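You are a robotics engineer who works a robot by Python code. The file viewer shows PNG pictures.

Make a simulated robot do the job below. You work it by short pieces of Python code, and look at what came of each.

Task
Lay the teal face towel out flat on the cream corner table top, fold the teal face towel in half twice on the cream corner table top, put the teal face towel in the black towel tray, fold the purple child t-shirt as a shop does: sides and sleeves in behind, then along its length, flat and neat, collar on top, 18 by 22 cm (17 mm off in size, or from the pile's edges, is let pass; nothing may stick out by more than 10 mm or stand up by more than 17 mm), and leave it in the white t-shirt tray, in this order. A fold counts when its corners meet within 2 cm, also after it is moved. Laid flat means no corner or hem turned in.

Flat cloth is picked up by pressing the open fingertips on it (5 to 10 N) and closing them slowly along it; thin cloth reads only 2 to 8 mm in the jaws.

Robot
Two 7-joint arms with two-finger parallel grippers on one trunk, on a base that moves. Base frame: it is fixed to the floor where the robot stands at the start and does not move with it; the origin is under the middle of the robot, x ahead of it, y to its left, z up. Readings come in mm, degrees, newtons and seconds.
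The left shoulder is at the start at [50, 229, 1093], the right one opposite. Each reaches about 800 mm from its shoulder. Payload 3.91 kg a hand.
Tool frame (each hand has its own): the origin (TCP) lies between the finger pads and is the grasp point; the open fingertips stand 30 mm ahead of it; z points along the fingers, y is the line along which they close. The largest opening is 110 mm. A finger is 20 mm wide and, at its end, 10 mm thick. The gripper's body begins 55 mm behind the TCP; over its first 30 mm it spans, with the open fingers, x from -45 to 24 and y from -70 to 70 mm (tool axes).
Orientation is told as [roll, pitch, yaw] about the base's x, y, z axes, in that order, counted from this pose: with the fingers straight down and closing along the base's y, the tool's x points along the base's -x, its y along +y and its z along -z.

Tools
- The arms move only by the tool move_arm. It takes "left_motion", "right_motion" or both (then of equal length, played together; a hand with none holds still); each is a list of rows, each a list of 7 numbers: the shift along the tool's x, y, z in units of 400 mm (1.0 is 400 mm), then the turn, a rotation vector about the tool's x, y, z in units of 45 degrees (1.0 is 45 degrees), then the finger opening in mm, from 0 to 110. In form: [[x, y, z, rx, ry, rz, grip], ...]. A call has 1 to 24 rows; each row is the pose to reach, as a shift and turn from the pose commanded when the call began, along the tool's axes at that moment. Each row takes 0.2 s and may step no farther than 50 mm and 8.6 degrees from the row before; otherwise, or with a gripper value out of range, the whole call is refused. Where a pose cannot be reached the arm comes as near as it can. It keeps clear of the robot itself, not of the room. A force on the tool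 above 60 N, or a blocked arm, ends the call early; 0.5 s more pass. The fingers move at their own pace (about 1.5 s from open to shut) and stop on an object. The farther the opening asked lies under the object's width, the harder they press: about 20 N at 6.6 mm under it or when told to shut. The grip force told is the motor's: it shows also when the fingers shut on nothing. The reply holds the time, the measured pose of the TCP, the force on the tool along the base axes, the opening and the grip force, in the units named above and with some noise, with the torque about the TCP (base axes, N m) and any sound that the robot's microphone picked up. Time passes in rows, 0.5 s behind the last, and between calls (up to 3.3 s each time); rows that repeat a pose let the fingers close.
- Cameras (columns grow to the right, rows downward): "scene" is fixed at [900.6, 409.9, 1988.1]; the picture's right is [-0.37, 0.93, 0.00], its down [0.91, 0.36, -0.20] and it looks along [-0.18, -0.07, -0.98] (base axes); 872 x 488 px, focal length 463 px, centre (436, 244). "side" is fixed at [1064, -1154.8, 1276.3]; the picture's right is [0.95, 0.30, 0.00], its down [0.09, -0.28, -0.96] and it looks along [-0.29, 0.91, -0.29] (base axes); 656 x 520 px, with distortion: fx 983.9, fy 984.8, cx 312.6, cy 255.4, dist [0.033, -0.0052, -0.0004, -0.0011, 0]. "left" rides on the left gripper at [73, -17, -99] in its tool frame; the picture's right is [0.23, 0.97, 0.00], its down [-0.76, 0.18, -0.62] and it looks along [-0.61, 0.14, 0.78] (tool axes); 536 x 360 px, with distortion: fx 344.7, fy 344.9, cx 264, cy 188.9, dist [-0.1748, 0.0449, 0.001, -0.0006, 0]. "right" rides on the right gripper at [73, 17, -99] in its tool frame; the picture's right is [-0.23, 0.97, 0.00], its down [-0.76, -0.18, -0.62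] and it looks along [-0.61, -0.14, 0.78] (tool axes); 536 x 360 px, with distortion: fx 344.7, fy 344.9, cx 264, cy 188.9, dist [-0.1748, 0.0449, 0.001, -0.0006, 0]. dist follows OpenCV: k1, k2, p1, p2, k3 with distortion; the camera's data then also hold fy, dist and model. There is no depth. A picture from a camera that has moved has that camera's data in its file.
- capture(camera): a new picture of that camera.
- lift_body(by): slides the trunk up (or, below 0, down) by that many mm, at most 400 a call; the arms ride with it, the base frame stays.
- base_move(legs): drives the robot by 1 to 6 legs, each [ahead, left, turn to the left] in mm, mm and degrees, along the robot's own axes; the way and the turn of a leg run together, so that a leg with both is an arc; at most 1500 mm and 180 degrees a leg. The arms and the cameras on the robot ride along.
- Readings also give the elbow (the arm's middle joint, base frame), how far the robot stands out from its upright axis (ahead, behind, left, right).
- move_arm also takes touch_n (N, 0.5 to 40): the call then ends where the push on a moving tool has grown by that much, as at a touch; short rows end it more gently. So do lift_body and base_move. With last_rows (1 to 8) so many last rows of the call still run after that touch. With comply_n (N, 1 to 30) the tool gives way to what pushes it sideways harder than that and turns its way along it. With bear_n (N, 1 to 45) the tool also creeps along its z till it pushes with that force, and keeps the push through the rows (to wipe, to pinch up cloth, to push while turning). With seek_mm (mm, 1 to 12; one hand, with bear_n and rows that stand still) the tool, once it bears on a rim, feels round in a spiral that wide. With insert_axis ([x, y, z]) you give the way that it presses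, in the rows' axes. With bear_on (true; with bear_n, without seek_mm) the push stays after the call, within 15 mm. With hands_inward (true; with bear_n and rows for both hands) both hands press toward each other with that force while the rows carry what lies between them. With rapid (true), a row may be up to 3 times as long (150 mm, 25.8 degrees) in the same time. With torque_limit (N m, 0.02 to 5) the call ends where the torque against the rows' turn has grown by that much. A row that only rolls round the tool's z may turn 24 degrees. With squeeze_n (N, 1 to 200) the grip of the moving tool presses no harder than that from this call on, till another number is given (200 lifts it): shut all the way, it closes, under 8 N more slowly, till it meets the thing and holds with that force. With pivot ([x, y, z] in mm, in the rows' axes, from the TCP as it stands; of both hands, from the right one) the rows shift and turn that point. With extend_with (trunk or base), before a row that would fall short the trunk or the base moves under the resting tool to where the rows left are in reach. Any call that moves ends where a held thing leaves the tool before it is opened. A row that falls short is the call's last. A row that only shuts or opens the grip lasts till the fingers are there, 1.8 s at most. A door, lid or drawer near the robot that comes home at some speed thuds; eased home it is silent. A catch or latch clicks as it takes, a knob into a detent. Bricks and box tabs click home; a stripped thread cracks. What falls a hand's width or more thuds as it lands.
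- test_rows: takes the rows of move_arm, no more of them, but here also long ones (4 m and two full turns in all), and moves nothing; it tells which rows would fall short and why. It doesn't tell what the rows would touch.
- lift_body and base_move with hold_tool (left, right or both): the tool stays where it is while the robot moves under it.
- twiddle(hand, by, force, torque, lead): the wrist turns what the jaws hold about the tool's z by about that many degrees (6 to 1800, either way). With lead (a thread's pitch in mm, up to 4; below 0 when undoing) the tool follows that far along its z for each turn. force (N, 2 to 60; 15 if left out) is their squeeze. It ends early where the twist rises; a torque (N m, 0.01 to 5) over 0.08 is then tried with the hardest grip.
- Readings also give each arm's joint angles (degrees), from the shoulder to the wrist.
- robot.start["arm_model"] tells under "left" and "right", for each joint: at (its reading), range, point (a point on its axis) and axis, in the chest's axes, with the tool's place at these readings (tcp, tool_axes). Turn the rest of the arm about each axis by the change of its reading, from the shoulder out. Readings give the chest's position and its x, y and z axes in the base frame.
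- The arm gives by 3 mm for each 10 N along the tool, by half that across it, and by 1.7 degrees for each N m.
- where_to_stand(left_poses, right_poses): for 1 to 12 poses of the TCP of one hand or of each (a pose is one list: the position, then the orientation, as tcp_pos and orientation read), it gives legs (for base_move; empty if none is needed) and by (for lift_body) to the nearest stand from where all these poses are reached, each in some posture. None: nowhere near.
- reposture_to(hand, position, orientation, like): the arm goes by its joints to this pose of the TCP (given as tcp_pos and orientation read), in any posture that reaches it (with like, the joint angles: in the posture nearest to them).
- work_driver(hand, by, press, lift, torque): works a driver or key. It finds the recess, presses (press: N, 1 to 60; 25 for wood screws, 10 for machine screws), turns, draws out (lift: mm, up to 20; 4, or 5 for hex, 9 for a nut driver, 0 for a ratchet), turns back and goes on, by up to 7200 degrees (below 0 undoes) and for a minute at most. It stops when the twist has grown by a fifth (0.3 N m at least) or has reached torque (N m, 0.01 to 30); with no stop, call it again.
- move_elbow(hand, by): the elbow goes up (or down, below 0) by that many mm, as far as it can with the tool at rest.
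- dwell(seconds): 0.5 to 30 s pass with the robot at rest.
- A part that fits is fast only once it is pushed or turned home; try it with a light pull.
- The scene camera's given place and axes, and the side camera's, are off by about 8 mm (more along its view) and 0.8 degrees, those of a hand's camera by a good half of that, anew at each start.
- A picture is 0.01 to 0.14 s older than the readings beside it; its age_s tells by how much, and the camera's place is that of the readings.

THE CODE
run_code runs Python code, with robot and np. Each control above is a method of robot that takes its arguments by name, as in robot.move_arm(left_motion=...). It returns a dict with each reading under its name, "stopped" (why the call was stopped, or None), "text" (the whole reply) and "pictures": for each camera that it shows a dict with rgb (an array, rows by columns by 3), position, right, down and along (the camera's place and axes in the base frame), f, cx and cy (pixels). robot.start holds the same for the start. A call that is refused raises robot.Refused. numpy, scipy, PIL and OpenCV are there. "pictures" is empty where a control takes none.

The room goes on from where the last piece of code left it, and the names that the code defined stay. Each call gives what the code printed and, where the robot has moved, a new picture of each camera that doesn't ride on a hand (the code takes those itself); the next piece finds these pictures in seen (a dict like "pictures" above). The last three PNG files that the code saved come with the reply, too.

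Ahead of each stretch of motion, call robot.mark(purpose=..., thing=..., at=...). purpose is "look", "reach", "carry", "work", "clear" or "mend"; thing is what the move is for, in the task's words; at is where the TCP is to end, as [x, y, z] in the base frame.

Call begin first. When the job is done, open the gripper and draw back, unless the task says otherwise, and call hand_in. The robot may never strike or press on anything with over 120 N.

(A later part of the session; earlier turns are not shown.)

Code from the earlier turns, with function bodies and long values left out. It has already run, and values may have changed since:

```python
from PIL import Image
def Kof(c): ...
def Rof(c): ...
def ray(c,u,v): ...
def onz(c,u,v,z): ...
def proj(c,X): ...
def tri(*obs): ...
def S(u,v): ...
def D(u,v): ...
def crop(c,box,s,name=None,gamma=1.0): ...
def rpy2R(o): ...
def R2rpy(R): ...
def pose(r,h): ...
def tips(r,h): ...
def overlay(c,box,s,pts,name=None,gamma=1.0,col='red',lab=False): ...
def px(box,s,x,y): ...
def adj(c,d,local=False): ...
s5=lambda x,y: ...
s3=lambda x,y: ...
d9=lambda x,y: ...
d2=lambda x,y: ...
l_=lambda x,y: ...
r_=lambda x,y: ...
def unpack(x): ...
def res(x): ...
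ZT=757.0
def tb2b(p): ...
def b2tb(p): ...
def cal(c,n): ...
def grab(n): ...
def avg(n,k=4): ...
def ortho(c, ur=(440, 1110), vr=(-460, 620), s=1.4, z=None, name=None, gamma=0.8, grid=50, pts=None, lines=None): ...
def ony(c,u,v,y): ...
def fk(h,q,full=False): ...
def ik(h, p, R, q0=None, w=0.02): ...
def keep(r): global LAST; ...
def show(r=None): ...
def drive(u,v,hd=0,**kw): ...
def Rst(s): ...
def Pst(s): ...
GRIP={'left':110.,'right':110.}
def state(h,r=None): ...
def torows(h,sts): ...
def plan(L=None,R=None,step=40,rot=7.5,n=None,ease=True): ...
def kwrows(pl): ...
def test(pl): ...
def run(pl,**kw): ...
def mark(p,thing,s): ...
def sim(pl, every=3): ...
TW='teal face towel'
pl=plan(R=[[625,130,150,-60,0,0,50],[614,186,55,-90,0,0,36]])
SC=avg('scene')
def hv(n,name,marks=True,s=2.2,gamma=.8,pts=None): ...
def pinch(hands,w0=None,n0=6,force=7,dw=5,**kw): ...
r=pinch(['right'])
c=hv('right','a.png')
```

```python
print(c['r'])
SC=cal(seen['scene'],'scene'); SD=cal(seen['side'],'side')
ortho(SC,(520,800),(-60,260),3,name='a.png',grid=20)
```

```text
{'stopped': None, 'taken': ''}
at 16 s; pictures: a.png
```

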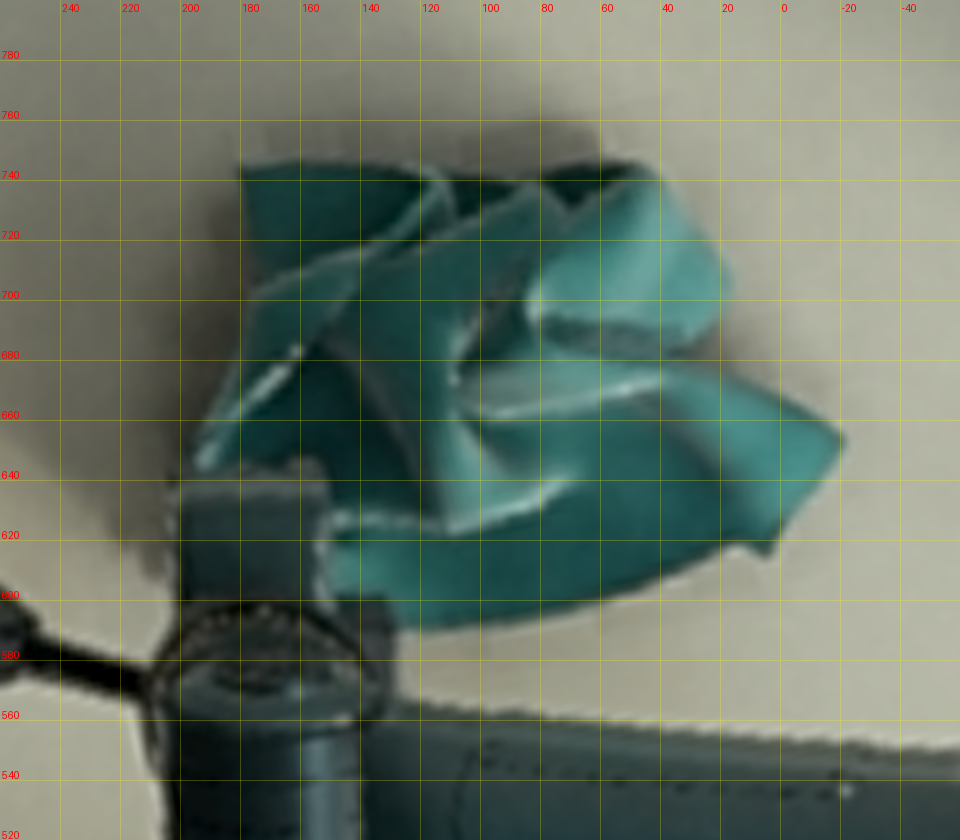

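```python
pl=plan(L=[[722,300,200,-35,0,0,70],[722,200,120,-90,0,0,36]],R=[[580,170,40,-85,0,0,0],[545,110,50,-70,0,0,0]])
sim(pl,5); t=test(pl)
if 'every row' in t['text']:
    mark('reach',TW,[715,165,3,-90,0,0,36]); run(pl); show()
    c=hv('left','a.png',pts=[[744,180,3],[702,175,3]]); c2=hv('right','b.png',s=1.5)
```

```text
left 0 [718. 340. 226.  -3.  -0.   0. 105.] q [ 119.   63. -107.   98.  104.  -97.   31.] err 0 0 elb [ 462.  490. 1162.]
left 5 [722. 296. 197. -38.   0.   0.  68.] q [ 114.   59. -106.  102.  103.  -92.    3.] err 0 0 elb [ 483.  478. 1158.]
left 10 [722. 236. 150. -73.   0.   0.  43.] q [ 107.   52. -106.  105.  100.  -85.  -22.] err 0 0 elb [ 518.  456. 1148.]
left 13 [722. 200. 120. -90.   0.   0.  36.] q [ 103.   47. -106.  105.   97.  -82.  -34.] err 0 0 elb [ 541.  436. 1139.]
right 0 [608. 183.  11. -89.   0.   0.   0.] q [  83.  -20. -103.   72.  -93.   78.    3.] err 0 0 elb [ 604. -112. 1053.]
right 5 [578. 168.  41. -84.   0.   0.   0.] q [  87.  -17. -101.   83.  -92.   80.    5.] err 0 0 elb [ 611. -126. 1071.]
right 10 [554. 135.  49. -76.   0.   0.   0.] q [  88.  -12. -101.   95.  -93.   80.    3.] err 0 0 elb [ 621. -154. 1079.]
right 13 [545. 110.  50. -70.   0.   0.   0.] q [  89.   -8. -101.  101.  -93.   80.   -0.] err 0 0 elb [ 626. -174. 1082.]
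14 rows; every row is in reach
t 19.2 stop: None base [274.9, 40.0, 10.1] chest [ 272.33   -7.52 1093.9 ]
  left tip [722.01 199.74 119.7 ] rpy [ -0.2    0.2  -89.98] w 37.1 gf 0.1 F [0.02 0.1  0.3 ] elb [ 542.  436. 1137.] q [ 102.   47. -105.  105.   96.  -82.  -33.]
  right tip [544.87 109.51  47.1 ] rpy [ -0.2    0.1  -70.28] w 5.9 gf 4.2 F [0.25 0.26 0.2 ] elb [ 622. -162. 1128.] q [  98.  -10. -108.  101.  -86.   69.    0.]
at 19 s; pictures: scene, side, a.png, b.png
```

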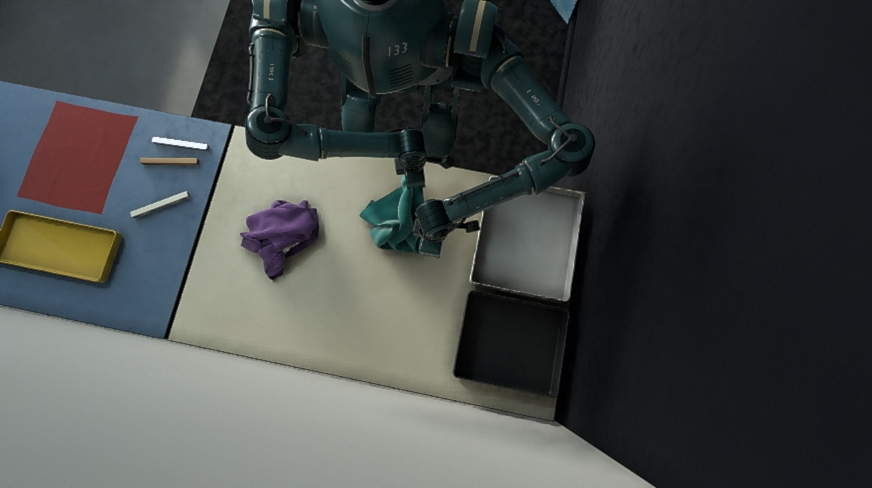

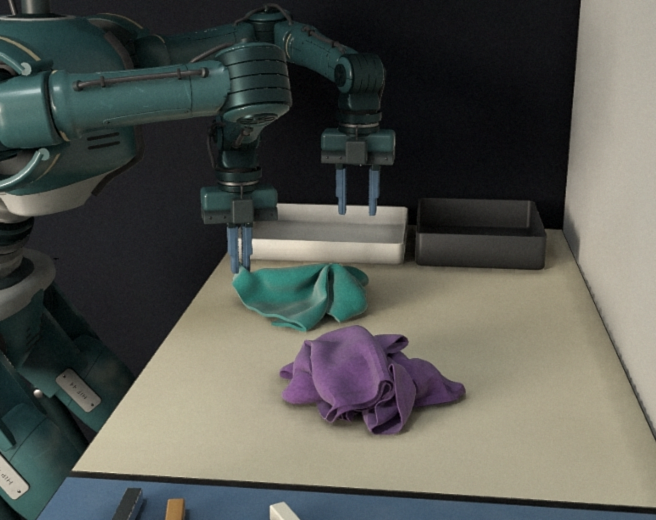

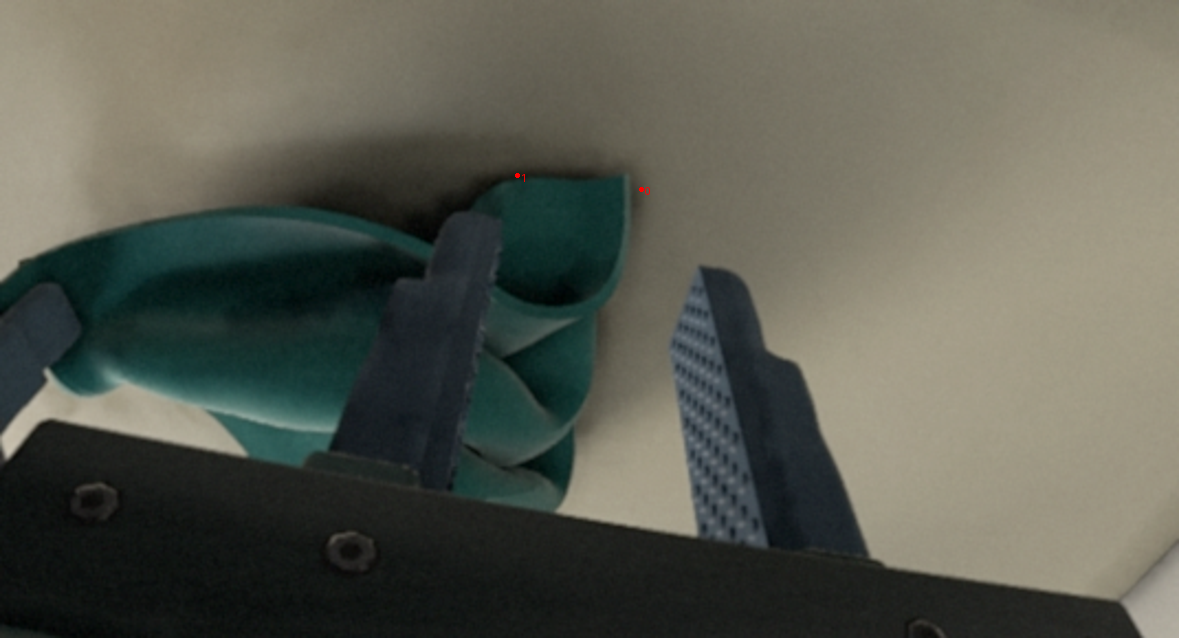

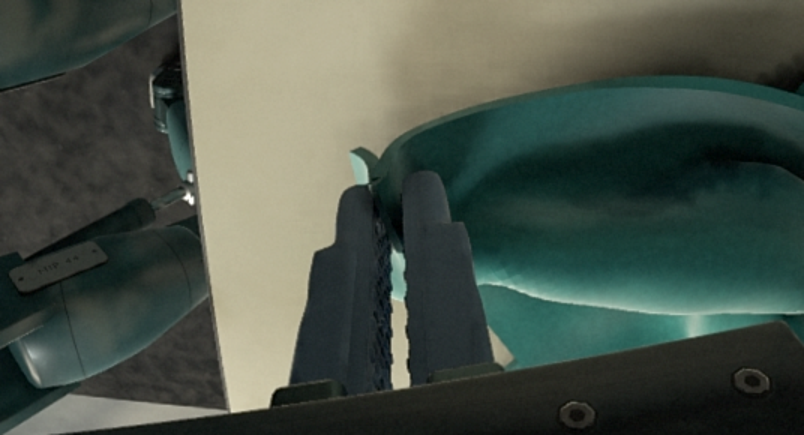

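```python
ortho(c,(640,780),(90,230),5,z=ZT+4,name='a.png',grid=10,gamma=.6)
SC=cal(seen['scene'],'scene'); SD=cal(seen['side'],'side')
for xy in[(626,176),(505,181),(470,208),(560,312),(495,290),(615,275)]:
    print(xy,[b2tb(onz(c,*px((0,0),2.2,*xy),ZT+z))[:2] for z in(4,20,40)])
```

```text
(626, 176) [array([737.57, 183.69]), array([735.39, 189.35]), array([732.67, 196.41])]
(505, 181) [array([698.32, 172.58]), array([698.69, 178.96]), array([699.16, 186.93])]
(470, 208) [array([688.21, 160.24]), array([689.24, 167.42]), array([690.54, 176.39])]
(560, 312) [array([727.37, 126.57]), array([725.86, 135.94]), array([723.96, 147.66])]
(495, 290) [array([702.05, 130.24]), array([702.19, 139.37]), array([702.35, 150.79])]
(615, 275) [array([743.45, 146.46]), array([740.89, 154.54]), array([737.68, 164.63])]
at 19 s; pictures: a.png
```

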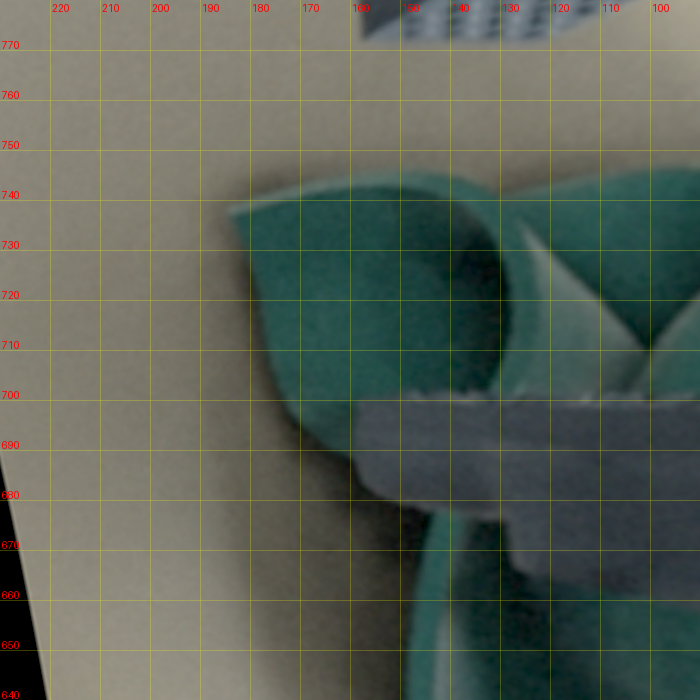

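```python
run(plan(L=[[730,172,45,-80,0,0,36],[731,169,9,-78,0,0,36]],step=35))
c=hv('left','a.png',s=1.6)
r=pinch(['left'],n0=4,force=5); show()
c=hv('left','b.png',s=1.6)
```

```text
t 29.6 stop: None base [274.9, 40.0, 10.1] chest [ 271.82   -7.53 1092.8 ]
  left tip [732.11 168.8    4.1 ] rpy [  0.2   -0.2  -77.98] w 7.4 gf 5.6 F [-0.45  0.89  5.  ] elb [ 574.  403. 1086.] q [  90.   39. -111.   99.   87.  -69.  -18.]
  right tip [544.6  109.67  47.1 ] rpy [ -0.2    0.1  -70.38] w 5.9 gf 3.4 F [ 0.39 -0.07  0.2 ] elb [ 622. -162. 1127.] q [  98.  -10. -108.  101.  -86.   70.    0.]
at 30 s; pictures: scene, side, a.png, b.png
```

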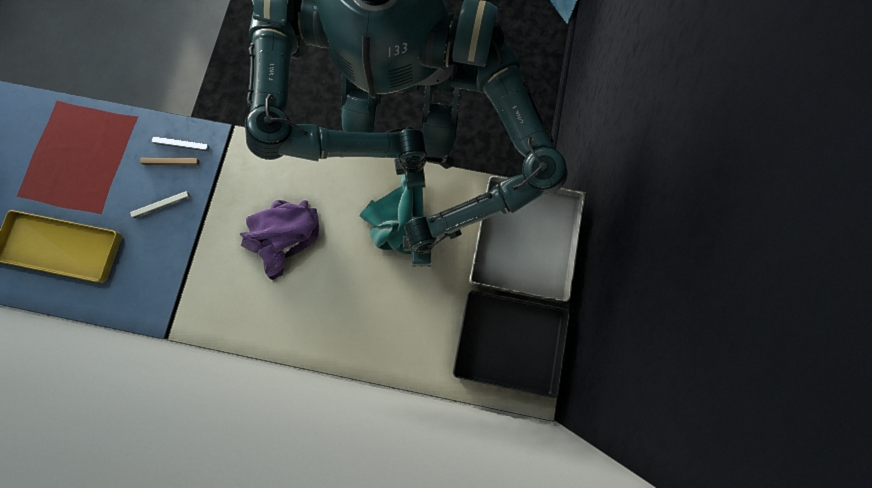

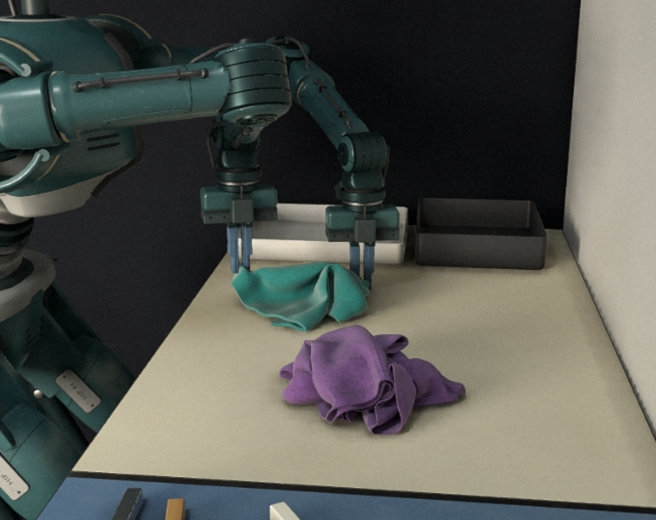

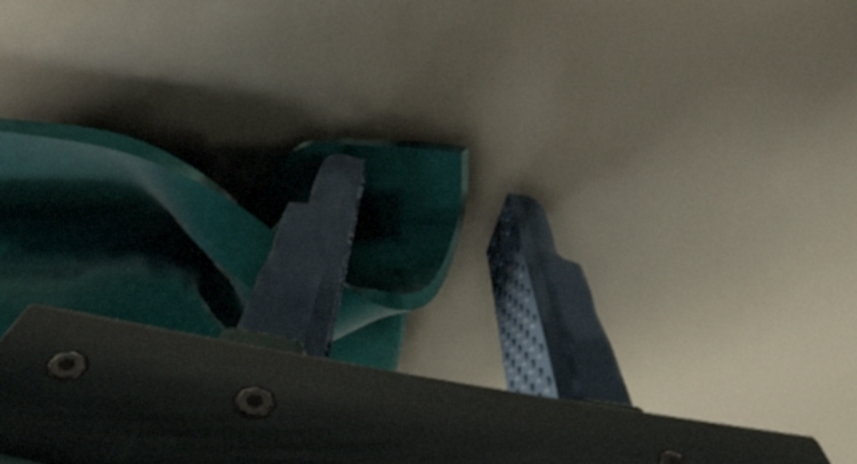

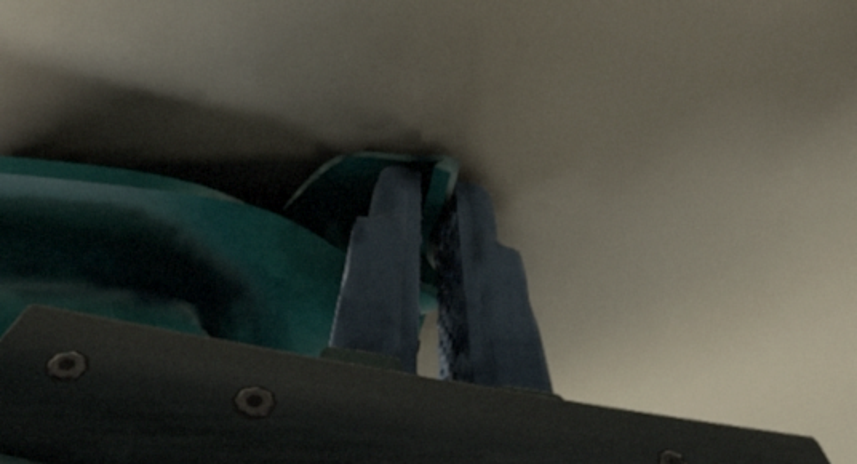

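```python
pl=plan(L=[[745,200,130,-82,3,0,0],[825,205,320,-90,10,0,0]],R=[[620,35,160,-40,2,0,0],[825,-15,320,0,10,0,0]],step=35)
sim(pl,6); t=test(pl)
if 'every row' in t['text']:
    mark('work',TW,pl['right'][-1]); run(pl); show()
    cl=avg('left',2); cr=avg('right',2)
    Image.fromarray(np.hstack([cl['rgb'][:290],cr['rgb'][:290]])).resize((1500,406),Image.BICUBIC).save('a.png')
```

```text
left 0 [732. 173.  18. -78.   0.  -0.   0.] q [  92.   40. -110.  100.   88.  -71.  -19.] err 0 0 elb [ 570.  408. 1093.]
left 6 [759. 202. 187. -84.   5.   0.   0.] q [ 108.   45. -102.   99.   99.  -87.  -32.] err 0 0 elb [ 543.  429. 1162.]
left 12 [825. 205. 320. -90.  10.   0.   0.] q [117.  35. -96.  75. 103. -97. -50.] err 0 0 elb [ 558.  383. 1212.]
right 0 [551. 100.  60. -67.  -0.   0.   0.] q [  99.   -8. -107.  103.  -85.   70.   -4.] err 0 0 elb [ 624. -175. 1136.]
right 6 [669.  14. 209. -27.   4.   0.   0.] q [109.  12. -94.  99. -75.  87. -67.] err 0 0 elb [ 612. -283. 1194.]
right 12 [825. -15. 320.   0.  10.   0.   0.] q [ 114.    5.  -91.   58.  -78.   97. -126.] err 0 0 elb [ 606. -243. 1218.]
13 rows; every row is in reach
t 32.8 stop: None base [274.9, 40.0, 10.1] chest [ 272.13   -7.48 1092.9 ]
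  left tip [825.17 205.12 318.27] rpy [ 10.2    0.1  -90.18] w 3.1 gf 19.5 F [-0.31 -0.04  0.1 ] elb [ 559.  385. 1212.] q [117.  35. -97.  76. 103. -97. -50.]
  right tip [826.14 -12.51 320.25] rpy [-0.4  -9.9   0.12] w 6.2 gf 4.2 F [-0.41 -0.03  0.1 ] elb [ 607. -238. 1216.] q [ 114.    4.  -90.   57.  -79.   98. -126.]
at 36 s; pictures: scene, side, a.png
```

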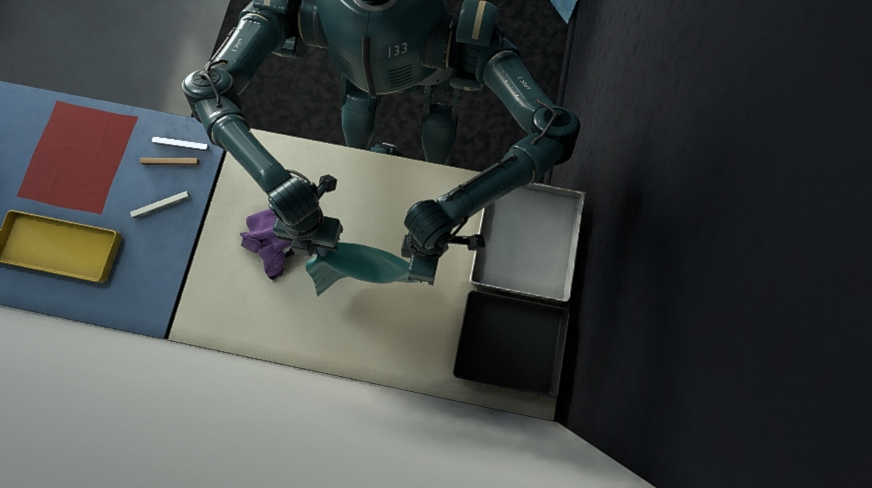

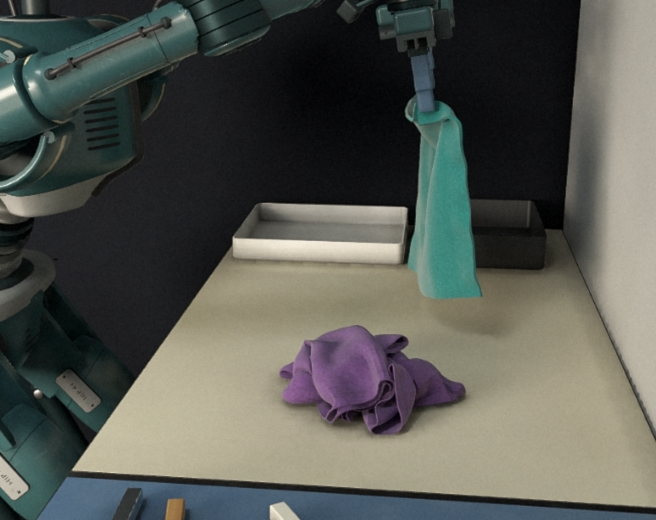

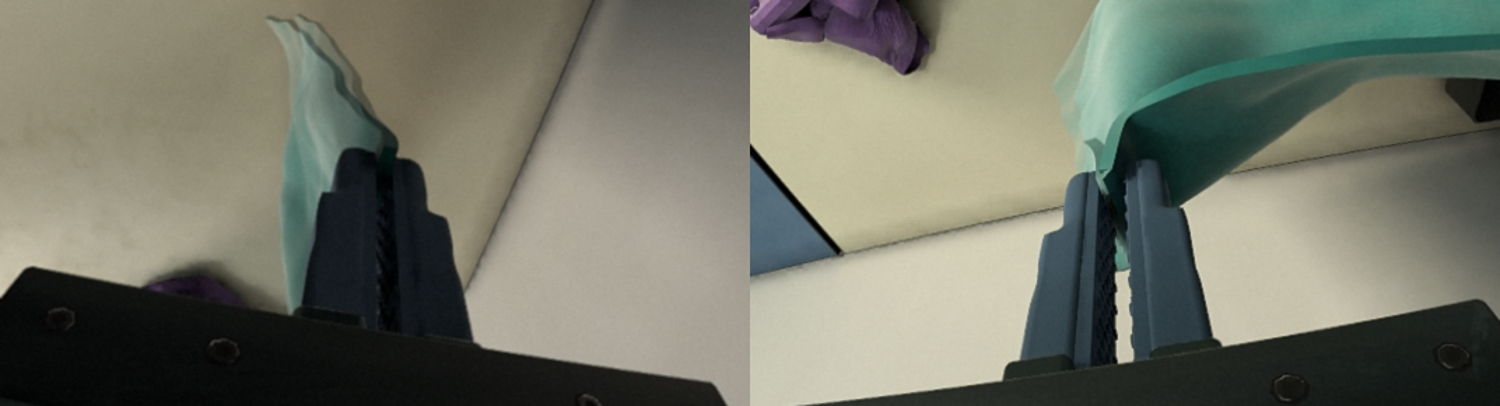

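```python
SC=grab('scene'); SD=grab('side')
def T3(*o):
    p,e=tri(*o); return b2tb(p)-[0,0,ZT],e
print(T3((SC,318,296),(SD,481,297)))
a=crop(SC,(280,215,460,310),5,None,.7); b=crop(SD,(380,70,510,310),3.5,None,.8)
im=Image.new('RGB',(1360,840)); im.paste(a,(0,0)); im.paste(b,(900,0)); im.save('a.png')
```

```text
(array([908.38, -59.53,  76.99]), [0.7, 0.7])
at 37 s; pictures: a.png
```

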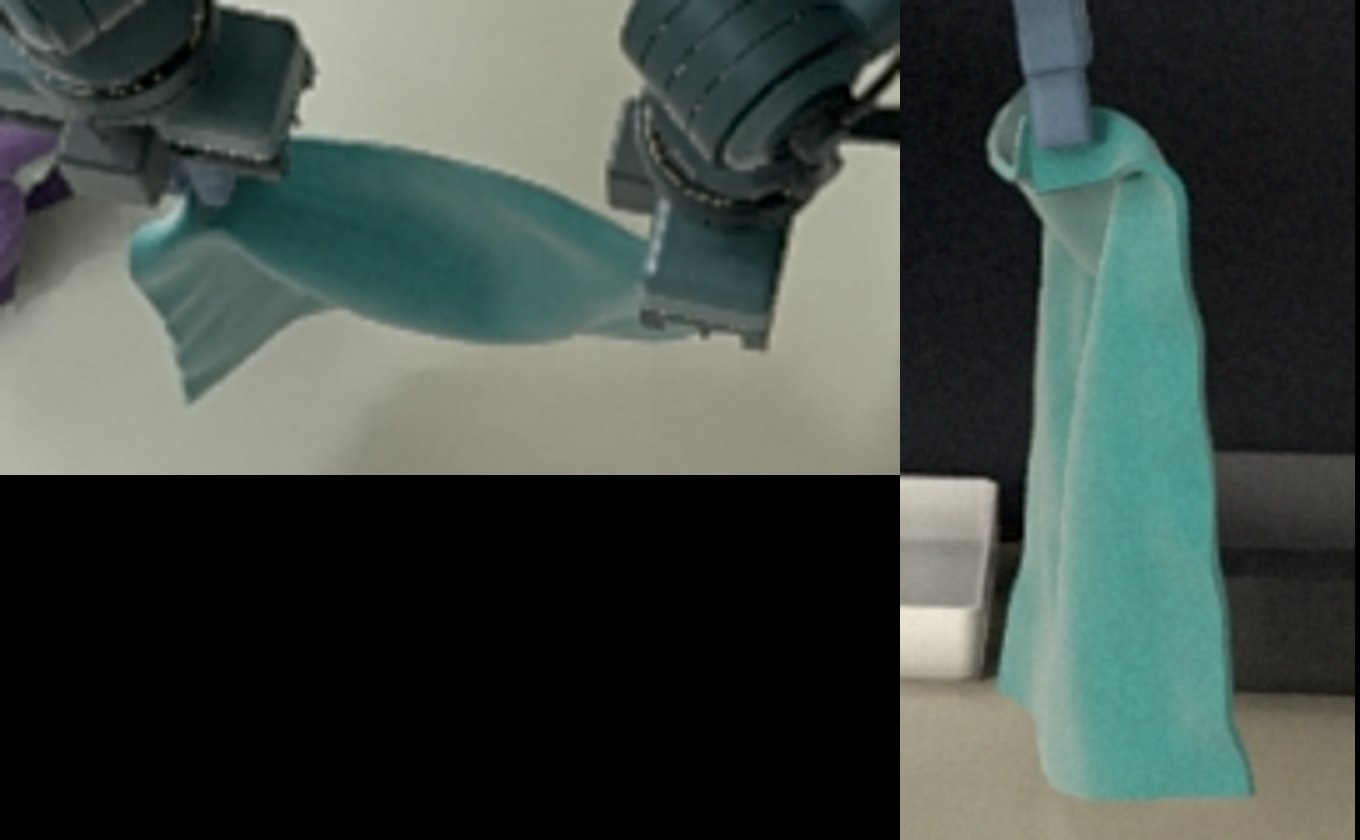

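```python
prof=[(868,285,14),(850,240,14),(780,180,10),(690,100,5),(622,36,2),(592,11,0)]
pl=plan(L=[[u,206,h,-90,t,0,0] for u,h,t in prof],R=[[u,-22,h+1,0,t*.6,0,0] for u,h,t in prof],step=26)
sim(pl,6); t=test(pl)
if 'every row' in t['text']:
    mark('work',TW,pl['right'][-1]); run(pl); show()
    cl=grab('left'); cr=grab('right')
    Image.fromarray(np.hstack([cl['rgb'][:290],cr['rgb'][:290]])).resize((1500,406),Image.BICUBIC).save('a.png')
```

```text
left 0 [837. 205. 314. -90.  11.   0.   0.] q [116.  34. -97.  74. 102. -95. -51.] err 0 0 elb [ 562.  380. 1210.]
left 6 [810. 206. 203. -90.  12.   0.   0.] q [ 108.   43. -101.   93.   95.  -83.  -41.] err 0 0 elb [ 551.  418. 1166.]
left 12 [695. 206. 104. -90.   5.   0.   0.] q [ 102.   53. -107.  117.   89.  -78.  -27.] err 0 0 elb [ 519.  459. 1130.]
left 18 [592. 206.  11. -90.  -0.   0.   0.] q [  92.   58. -116.  131.   74.  -71.  -15.] err 0 0 elb [ 502.  474. 1090.]
right 0 [837. -15. 316.   0.  10.  -0.   0.] q [ 113.    3.  -91.   53.  -80.   98. -129.] err 0 0 elb [ 609. -232. 1212.]
right 6 [810. -22. 204.   0.   7.   0.   0.] q [ 104.   11.  -95.   73.  -83.   89. -119.] err 0 0 elb [ 622. -276. 1163.]
right 12 [695. -22. 105.   0.   3.   0.   0.] q [  97.   18. -100.  101.  -88.   81.  -97.] err 0 0 elb [ 622. -313. 1125.]
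right 18 [592. -22.  12.   0.   0.   0.   0.] q [  88.   17. -108.  115. -100.   74.  -80.] err 0 0 elb [ 624. -309. 1074.]
19 rows; every row is in reach
t 41.5 stop: None base [274.9, 40.0, 10.1] chest [ 272.05   -7.37 1093.  ]
  left tip [590.13 205.05  11.5 ] rpy [ -0.3   -0.2  -89.88] w 2.7 gf 20.3 F [0.33 0.14 0.3 ] elb [ 502.  475. 1089.] q [  91.   58. -115.  131.   75.  -71.  -14.]
  right tip [592.03 -22.29  11.8 ] rpy [ 0.   -0.2   0.32] w 6.2 gf 4.1 F [0.  0.  0.4] elb [ 624. -306. 1079.] q [  89.   17. -109.  116. -100.   73.  -80.]
at 41 s; pictures: scene, side, a.png
```

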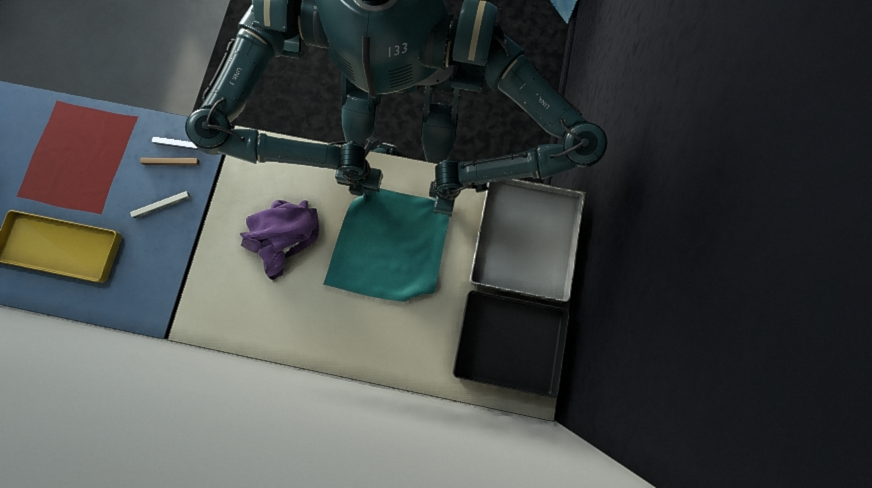

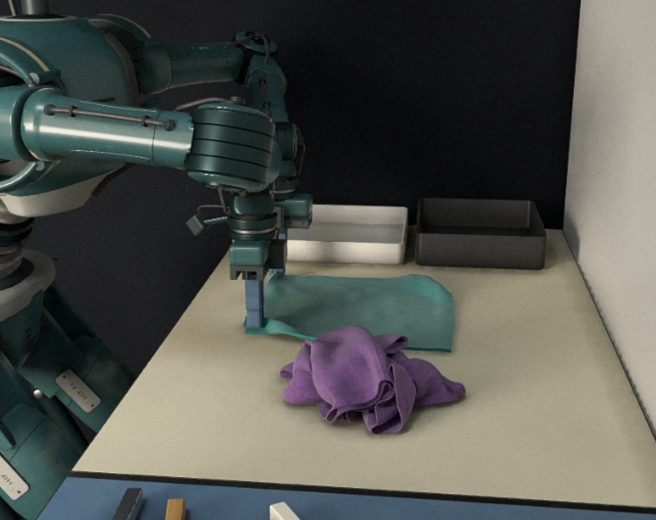

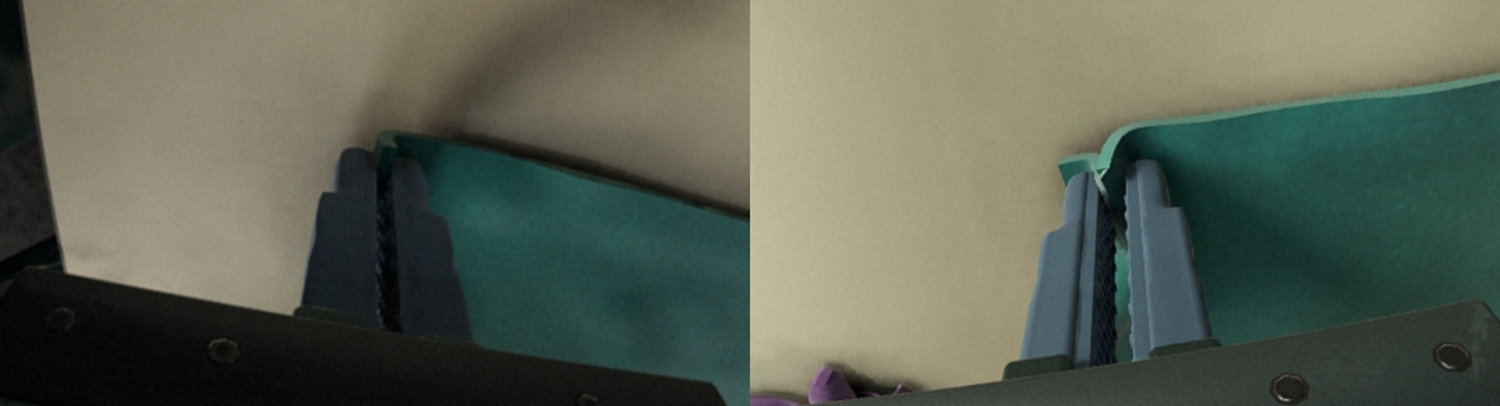

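```python
SC=avg('scene',3); SD=avg('side',3)
a=ortho(SC,(560,920),(-100,280),2,grid=20,gamma=.7); b=crop(SD,(370,255,470,315),7,None,.8)
im=Image.new('RGB',(1460,720)); im.paste(a,(0,0)); im.paste(b,(760,0)); im.save('a.png')
```

```text
at 41 s; pictures: a.png
```

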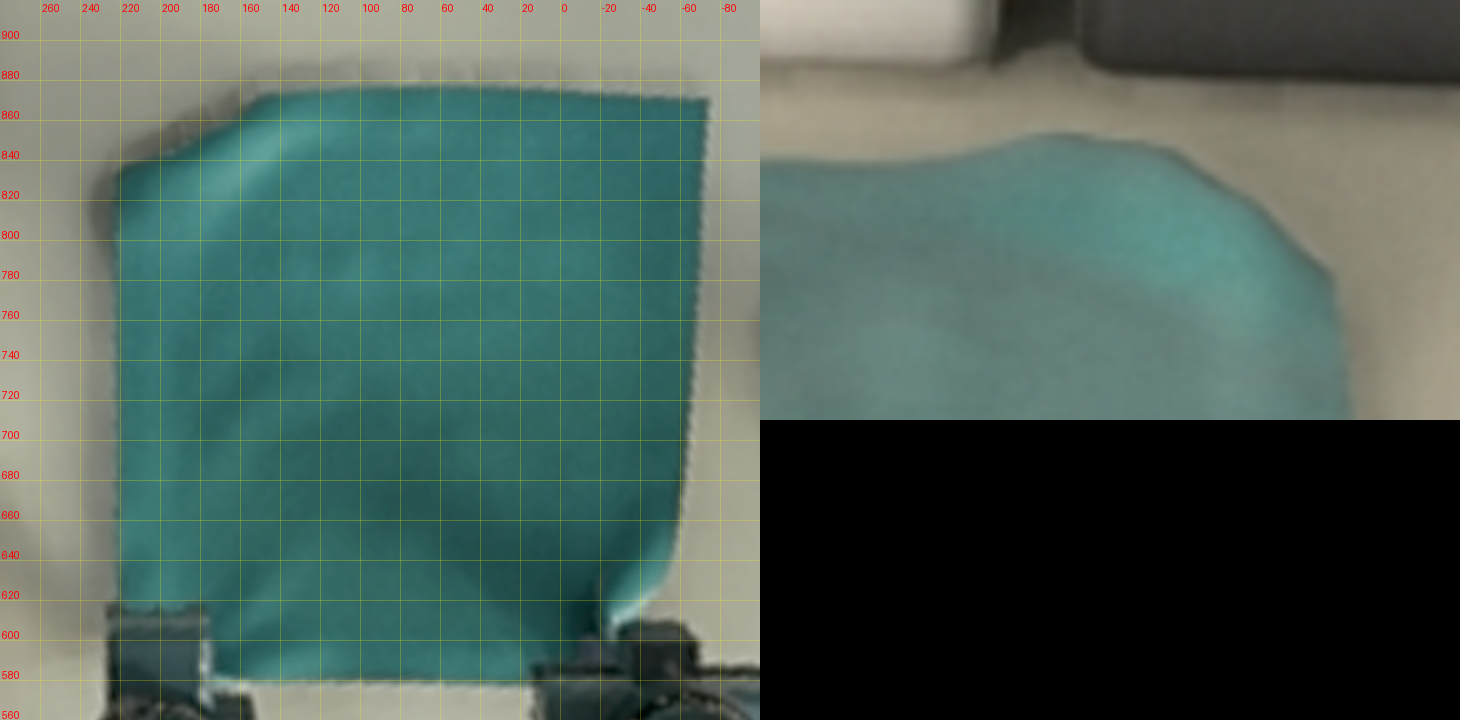

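```python
pl=plan(L=[[530,192,11,-90,0,0,0]],R=[[530,-36,12,0,0,0,0]],step=16)
sim(pl,6); t=test(pl)
if 'every row' in t['text']:
    mark('mend',TW,pl['right'][-1]); run(pl); show()
    SC=avg('scene',2); ortho(SC,(490,870),(-120,260),2,grid=20,gamma=.7,name='a.png')
```

```text
left 0 [583. 203.  11. -90.  -0.  -0.   0.] q [  91.   58. -116.  132.   74.  -72.  -13.] err 0 0 elb [ 501.  475. 1088.]
left 4 [530. 192.  11. -90.   0.   0.   0.] q [  88.   58. -117.  141.   68.  -74.   -4.] err 3 1 elb [ 501.  475. 1079.]
right 0 [584. -24.  12.   0.   0.   0.   0.] q [  89.   17. -109.  117. -101.   73.  -78.] err 0 0 elb [ 624. -308. 1079.]
right 4 [530. -36.  12.   0.   0.   0.   0.] q [  88.   17. -111.  127. -105.   75.  -67.] err 0 0 elb [ 624. -309. 1074.]
5 rows; every row is in reach
t 43.0 stop: None base [274.9, 40.0, 10.1] chest [ 272.05   -7.37 1093.  ]
  left tip [530.07 192.52  11.  ] rpy [ -0.2   -0.1  -89.88] w 2.7 gf 20.2 F [0.23 0.16 0.3 ] elb [ 499.  477. 1083.] q [  90.   58. -118.  142.   67.  -73.   -3.]
  right tip [529.89 -35.4   12.2 ] rpy [-0.1   0.2  -0.18] w 6.2 gf 3.8 F [-0.04  0.31  0.  ] elb [ 624. -308. 1073.] q [  88.   17. -110.  127. -105.   75.  -67.]
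at 43 s; pictures: scene, side, a.png
```

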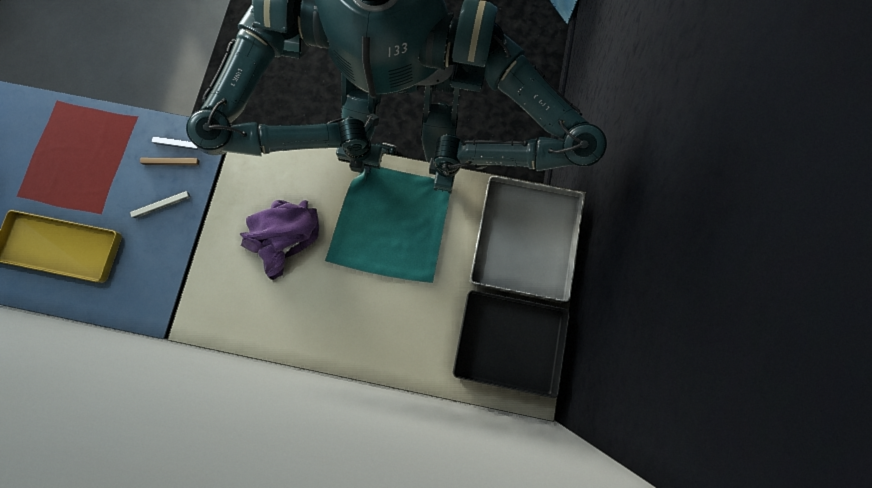

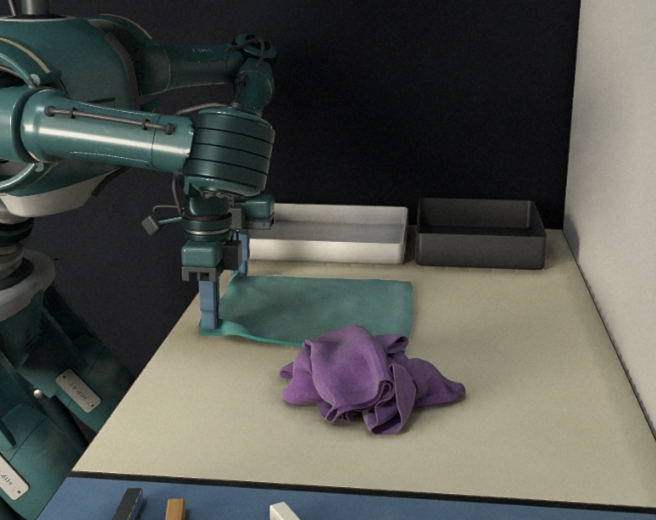

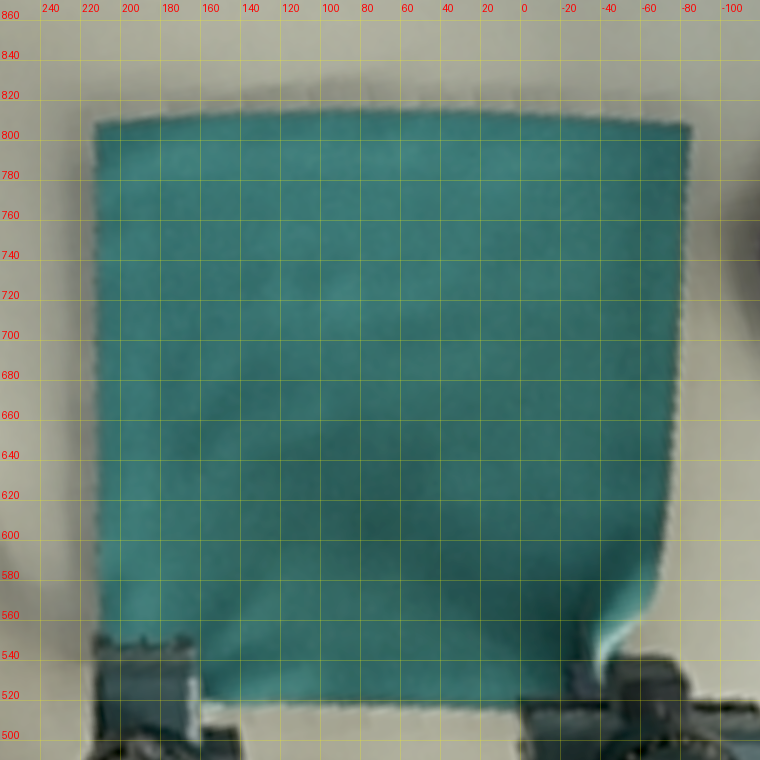

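```python
def rows(**hs): return {h:np.array(s,float) for h,s in hs.items()}
def cat(*pls): return {h:np.vstack([p[h] for p in pls]) for h in pls[0]}
def plan_from(start,**kw):
    # plan as if the hands stood at the given states
    global state
    old=state; state=lambda h,r=None:np.array(start[h],float)
    try: return plan(**kw)
    finally: state=old
def ends(pl): return {h:s[-1] for h,s in pl.items()}
op=rows(left=[[530,192,11,-90,0,0,14],[528,192,11,-90,0,0,28],[524,192,13,-90,0,0,40],[524,192,22,-90,0,0,44]],
        right=[[530,-38,12,0,0,0,14],[530,-43,12,0,0,0,28],[530,-48,14,0,0,0,40],[530,-49,23,0,0,0,44]])
up=plan_from(ends(op),L=[[560,200,70,-90,0,0,42],[662,205,75,-90,0,0,36]],R=[[565,-55,80,-35,0,0,42],[660,-68,75,-90,0,0,36]])
pl=cat(op,up); t=test(pl)
if 'every row' in t['text']:
    mark('clear',TW,pl['right'][-1]); run(pl); show()
    SC=avg('scene',2); a=ortho(SC,(480,840),(-120,260),2,grid=20,gamma=.7,name='a.png')
    cl=grab('left'); cr=grab('right')
    Image.fromarray(np.hstack([cl['rgb'][:290],cr['rgb'][:290]])).resize((1500,406),Image.BICUBIC).save('b.png')
```

```text
18 rows; left hand would fall short: row 4, 5, 6 (row 4: joint 4 at its end (1 is at the shoulder); short by 5.0 mm and 0.0 degrees; another posture of the arm reaches the last pose; with extend_with the robot looks for a place from which the rows are in reach)
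at 43 s; pictures: scene, side
```

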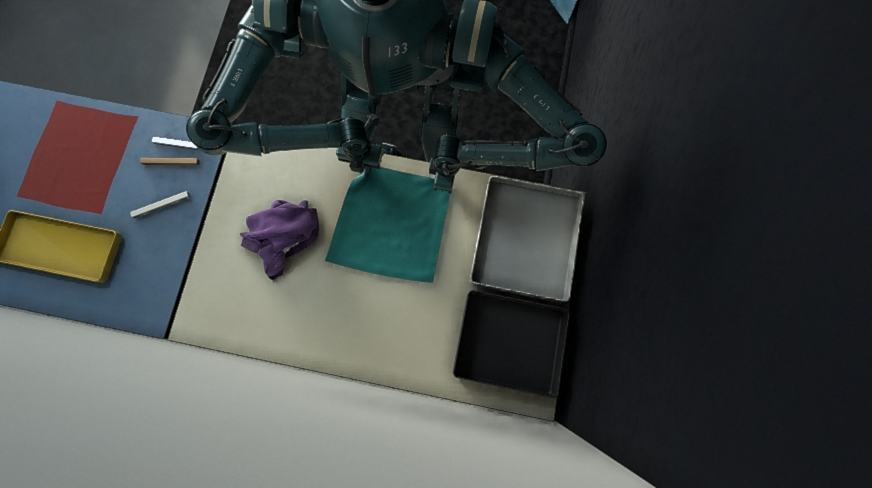

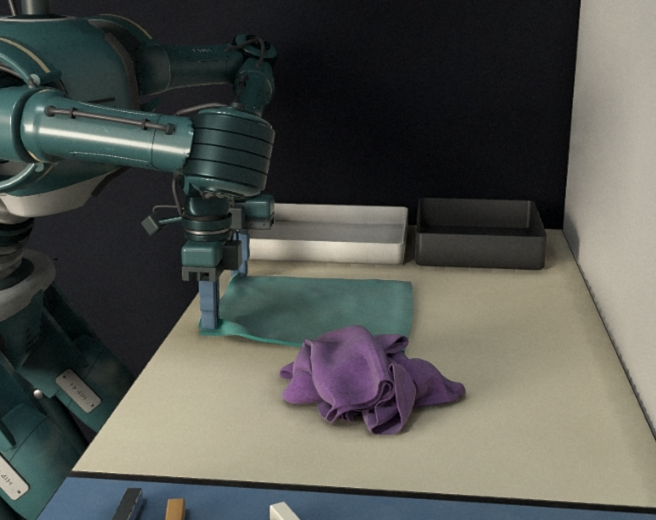

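```python
op=rows(left=[[530,192,11,-90,-1,0,14],[528,192,12,-90,-3,0,28],[525,192,15,-90,-5,0,42],[525,192,26,-90,-7,0,44]],
        right=[[530,-38,12,0,0,0,14],[530,-43,12,0,0,0,28],[530,-48,14,0,0,0,40],[530,-49,23,0,0,0,44]])
up=plan_from(ends(op),L=[[565,200,70,-90,-6,0,42],[662,205,75,-90,0,0,36]],R=[[565,-55,80,-35,0,0,42],[660,-68,75,-90,0,0,36]])
pl=cat(op,up); t=test(pl)
def hands2(name):
    cl=grab('left'); cr=grab('right')
    Image.fromarray(np.hstack([cl['rgb'][:290],cr['rgb'][:290]])).resize((1500,406),Image.BICUBIC).save(name); return cl,cr
if 'every row' in t['text']:
    mark('clear',TW,pl['right'][-1]); run(pl); show()
    SC=avg('scene',2); a=ortho(SC,(480,840),(-120,260),2,grid=20,gamma=.7,name='a.png')
    cl,cr=hands2('b.png')
```

```text
18 rows; every row is in reach
t 47.2 stop: None base [274.9, 40.0, 10.1] chest [ 272.03   -7.47 1092.3 ]
  left tip [661.43 203.9   75.5 ] rpy [  0.1    0.3  -90.08] w 35.5 gf 0.1 F [-0.18  0.13  0.1 ] elb [ 519.  460. 1117.] q [  99.   54. -108.  120.   89.  -78.  -25.]
  right tip [660.23 -68.52  74.6 ] rpy [  0.     0.4  -89.88] w 37.4 gf 0.0 F [-0.06  0.21  0.2 ] elb [ 606. -361. 1106.] q [  94.   27. -102.  111.  -90.   79.   -7.]
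at 47 s; pictures: scene, side, a.png, b.png
```

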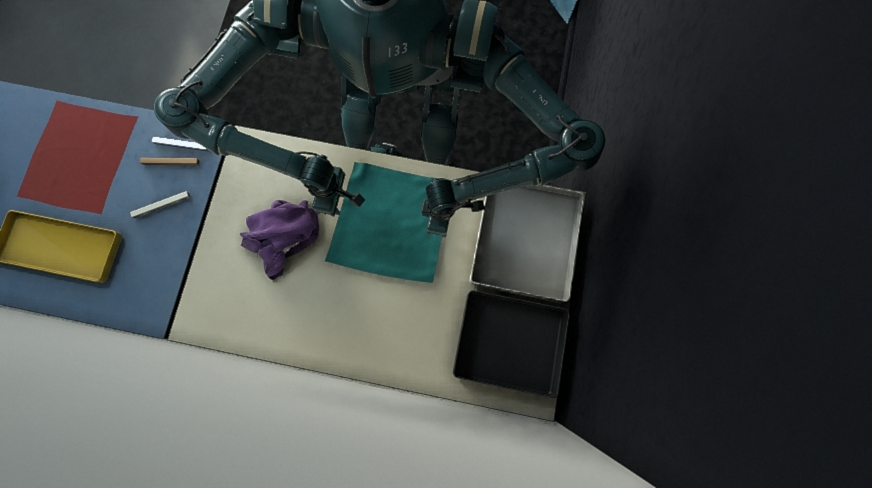

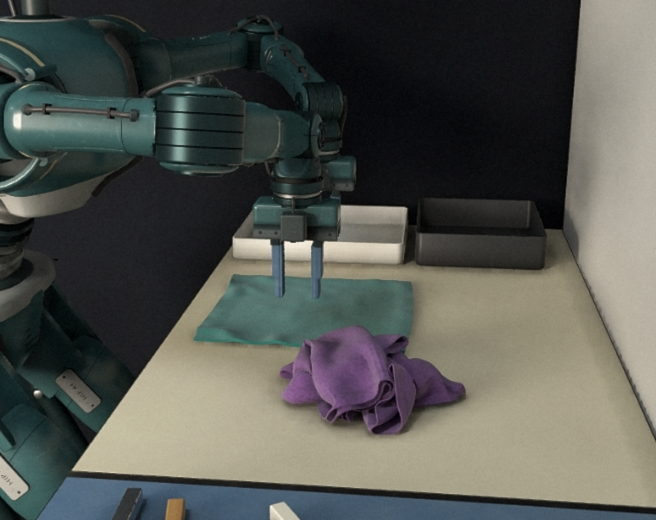

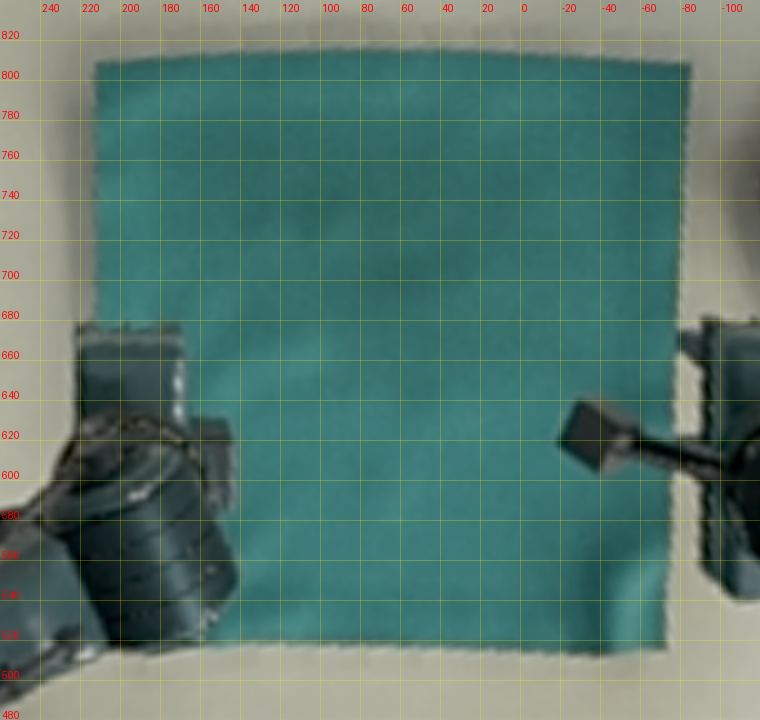

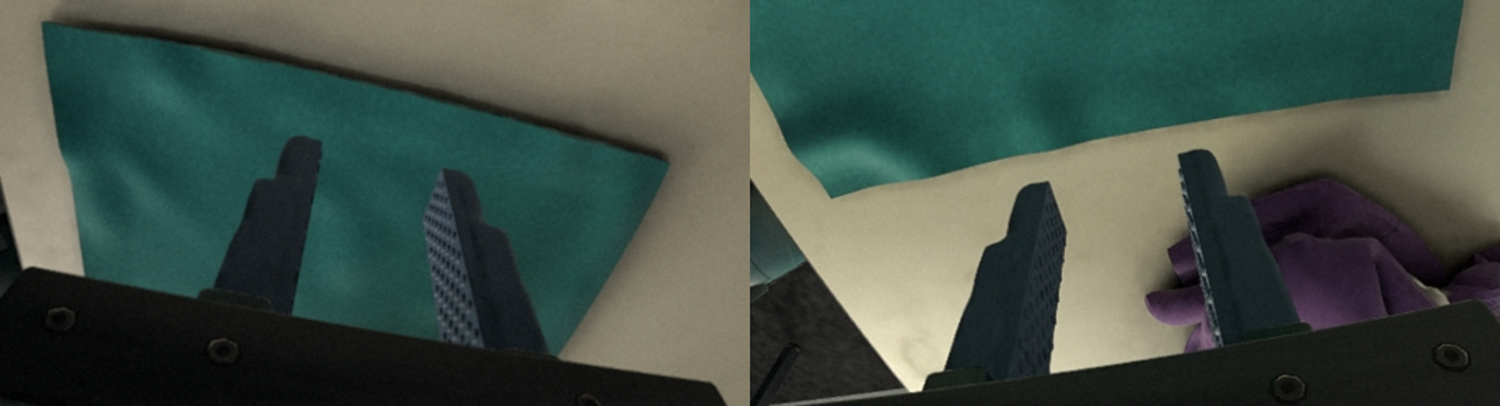

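```python
def H2(x,y):
    x=(x*1072/1500); y=y*290/406
    return (x-.5,y-.5) if x<536 else (x-536-.5,y-.5)
def at(c,uv,h=4): return b2tb(onz(c,*uv,ZT+h))[:2]
for h in (3,7):
  print(h,'L',at(cl,H2(42,21),h),at(cl,H2(668,160),h),at(cl,H2(370,80),h),'R',at(cr,H2(832,198),h),at(cr,H2(1449,89),h),at(cr,H2(1130,133),h))
print(T3((cl,*H2(668,160)),(SC,*proj(SC,tb2b([808,212,ZT+2]))[0])),T3((cr,*H2(1449,89)),(SC,*proj(SC,tb2b([807,-86,ZT+2]))[0])),T3((cr,*H2(832,198)),(SC,*proj(SC,tb2b([516,-73,ZT+2]))[0])))
```

```text
3 L [514.64 213.49] [805.46 214.54] [656.17 213.81] R [509.83 -75.18] [805.35 -85.53] [661.38 -79.26]
7 L [517.17 214.69] [802.25 215.71] [655.91 215.  ] R [513.18 -73.63] [802.73 -83.76] [661.67 -77.62]
(array([807.9 , 212.74,  -0.29]), [0.8, 0.8]) (array([806.79, -86.44,   0.8 ]), [0.1, 0.1]) (array([521.19, -69.57,  16.64]), [0.3, 0.3])
at 47 s; pictures: none, as the robot has not moved
```

```python
pl=plan(L=[[660.5,201,8,-90,0,0,36]],R=[[660,-66,10,-90,0,0,36]],step=30)
mark('reach',TW,pl['right'][-1]); run(pl)
r=pinch(['left','right'],n0=4,force=6); show()
cl,cr=hands2('b.png')
```

```text
t 57.5 stop: None base [274.9, 40.0, 10.1] chest [ 271.69   -7.71 1094.  ]
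  left tip [660.98 200.53   4.3 ] rpy [  0.3   -0.3  -90.08] w 5.9 gf 4.4 F [-0.12 -0.69  6.5 ] elb [ 531.  452. 1089.] q [  91.   51. -113.  116.   80.  -69.  -24.]
  right tip [660.07 -65.84   7.5 ] rpy [  0.2   -0.2  -89.88] w 6.2 gf 3.6 F [-0.99 -0.43  5.  ] elb [ 611. -349. 1070.] q [  86.   25. -106.  107.  -99.   74.   -6.]
at 58 s; pictures: scene, side, b.png
```

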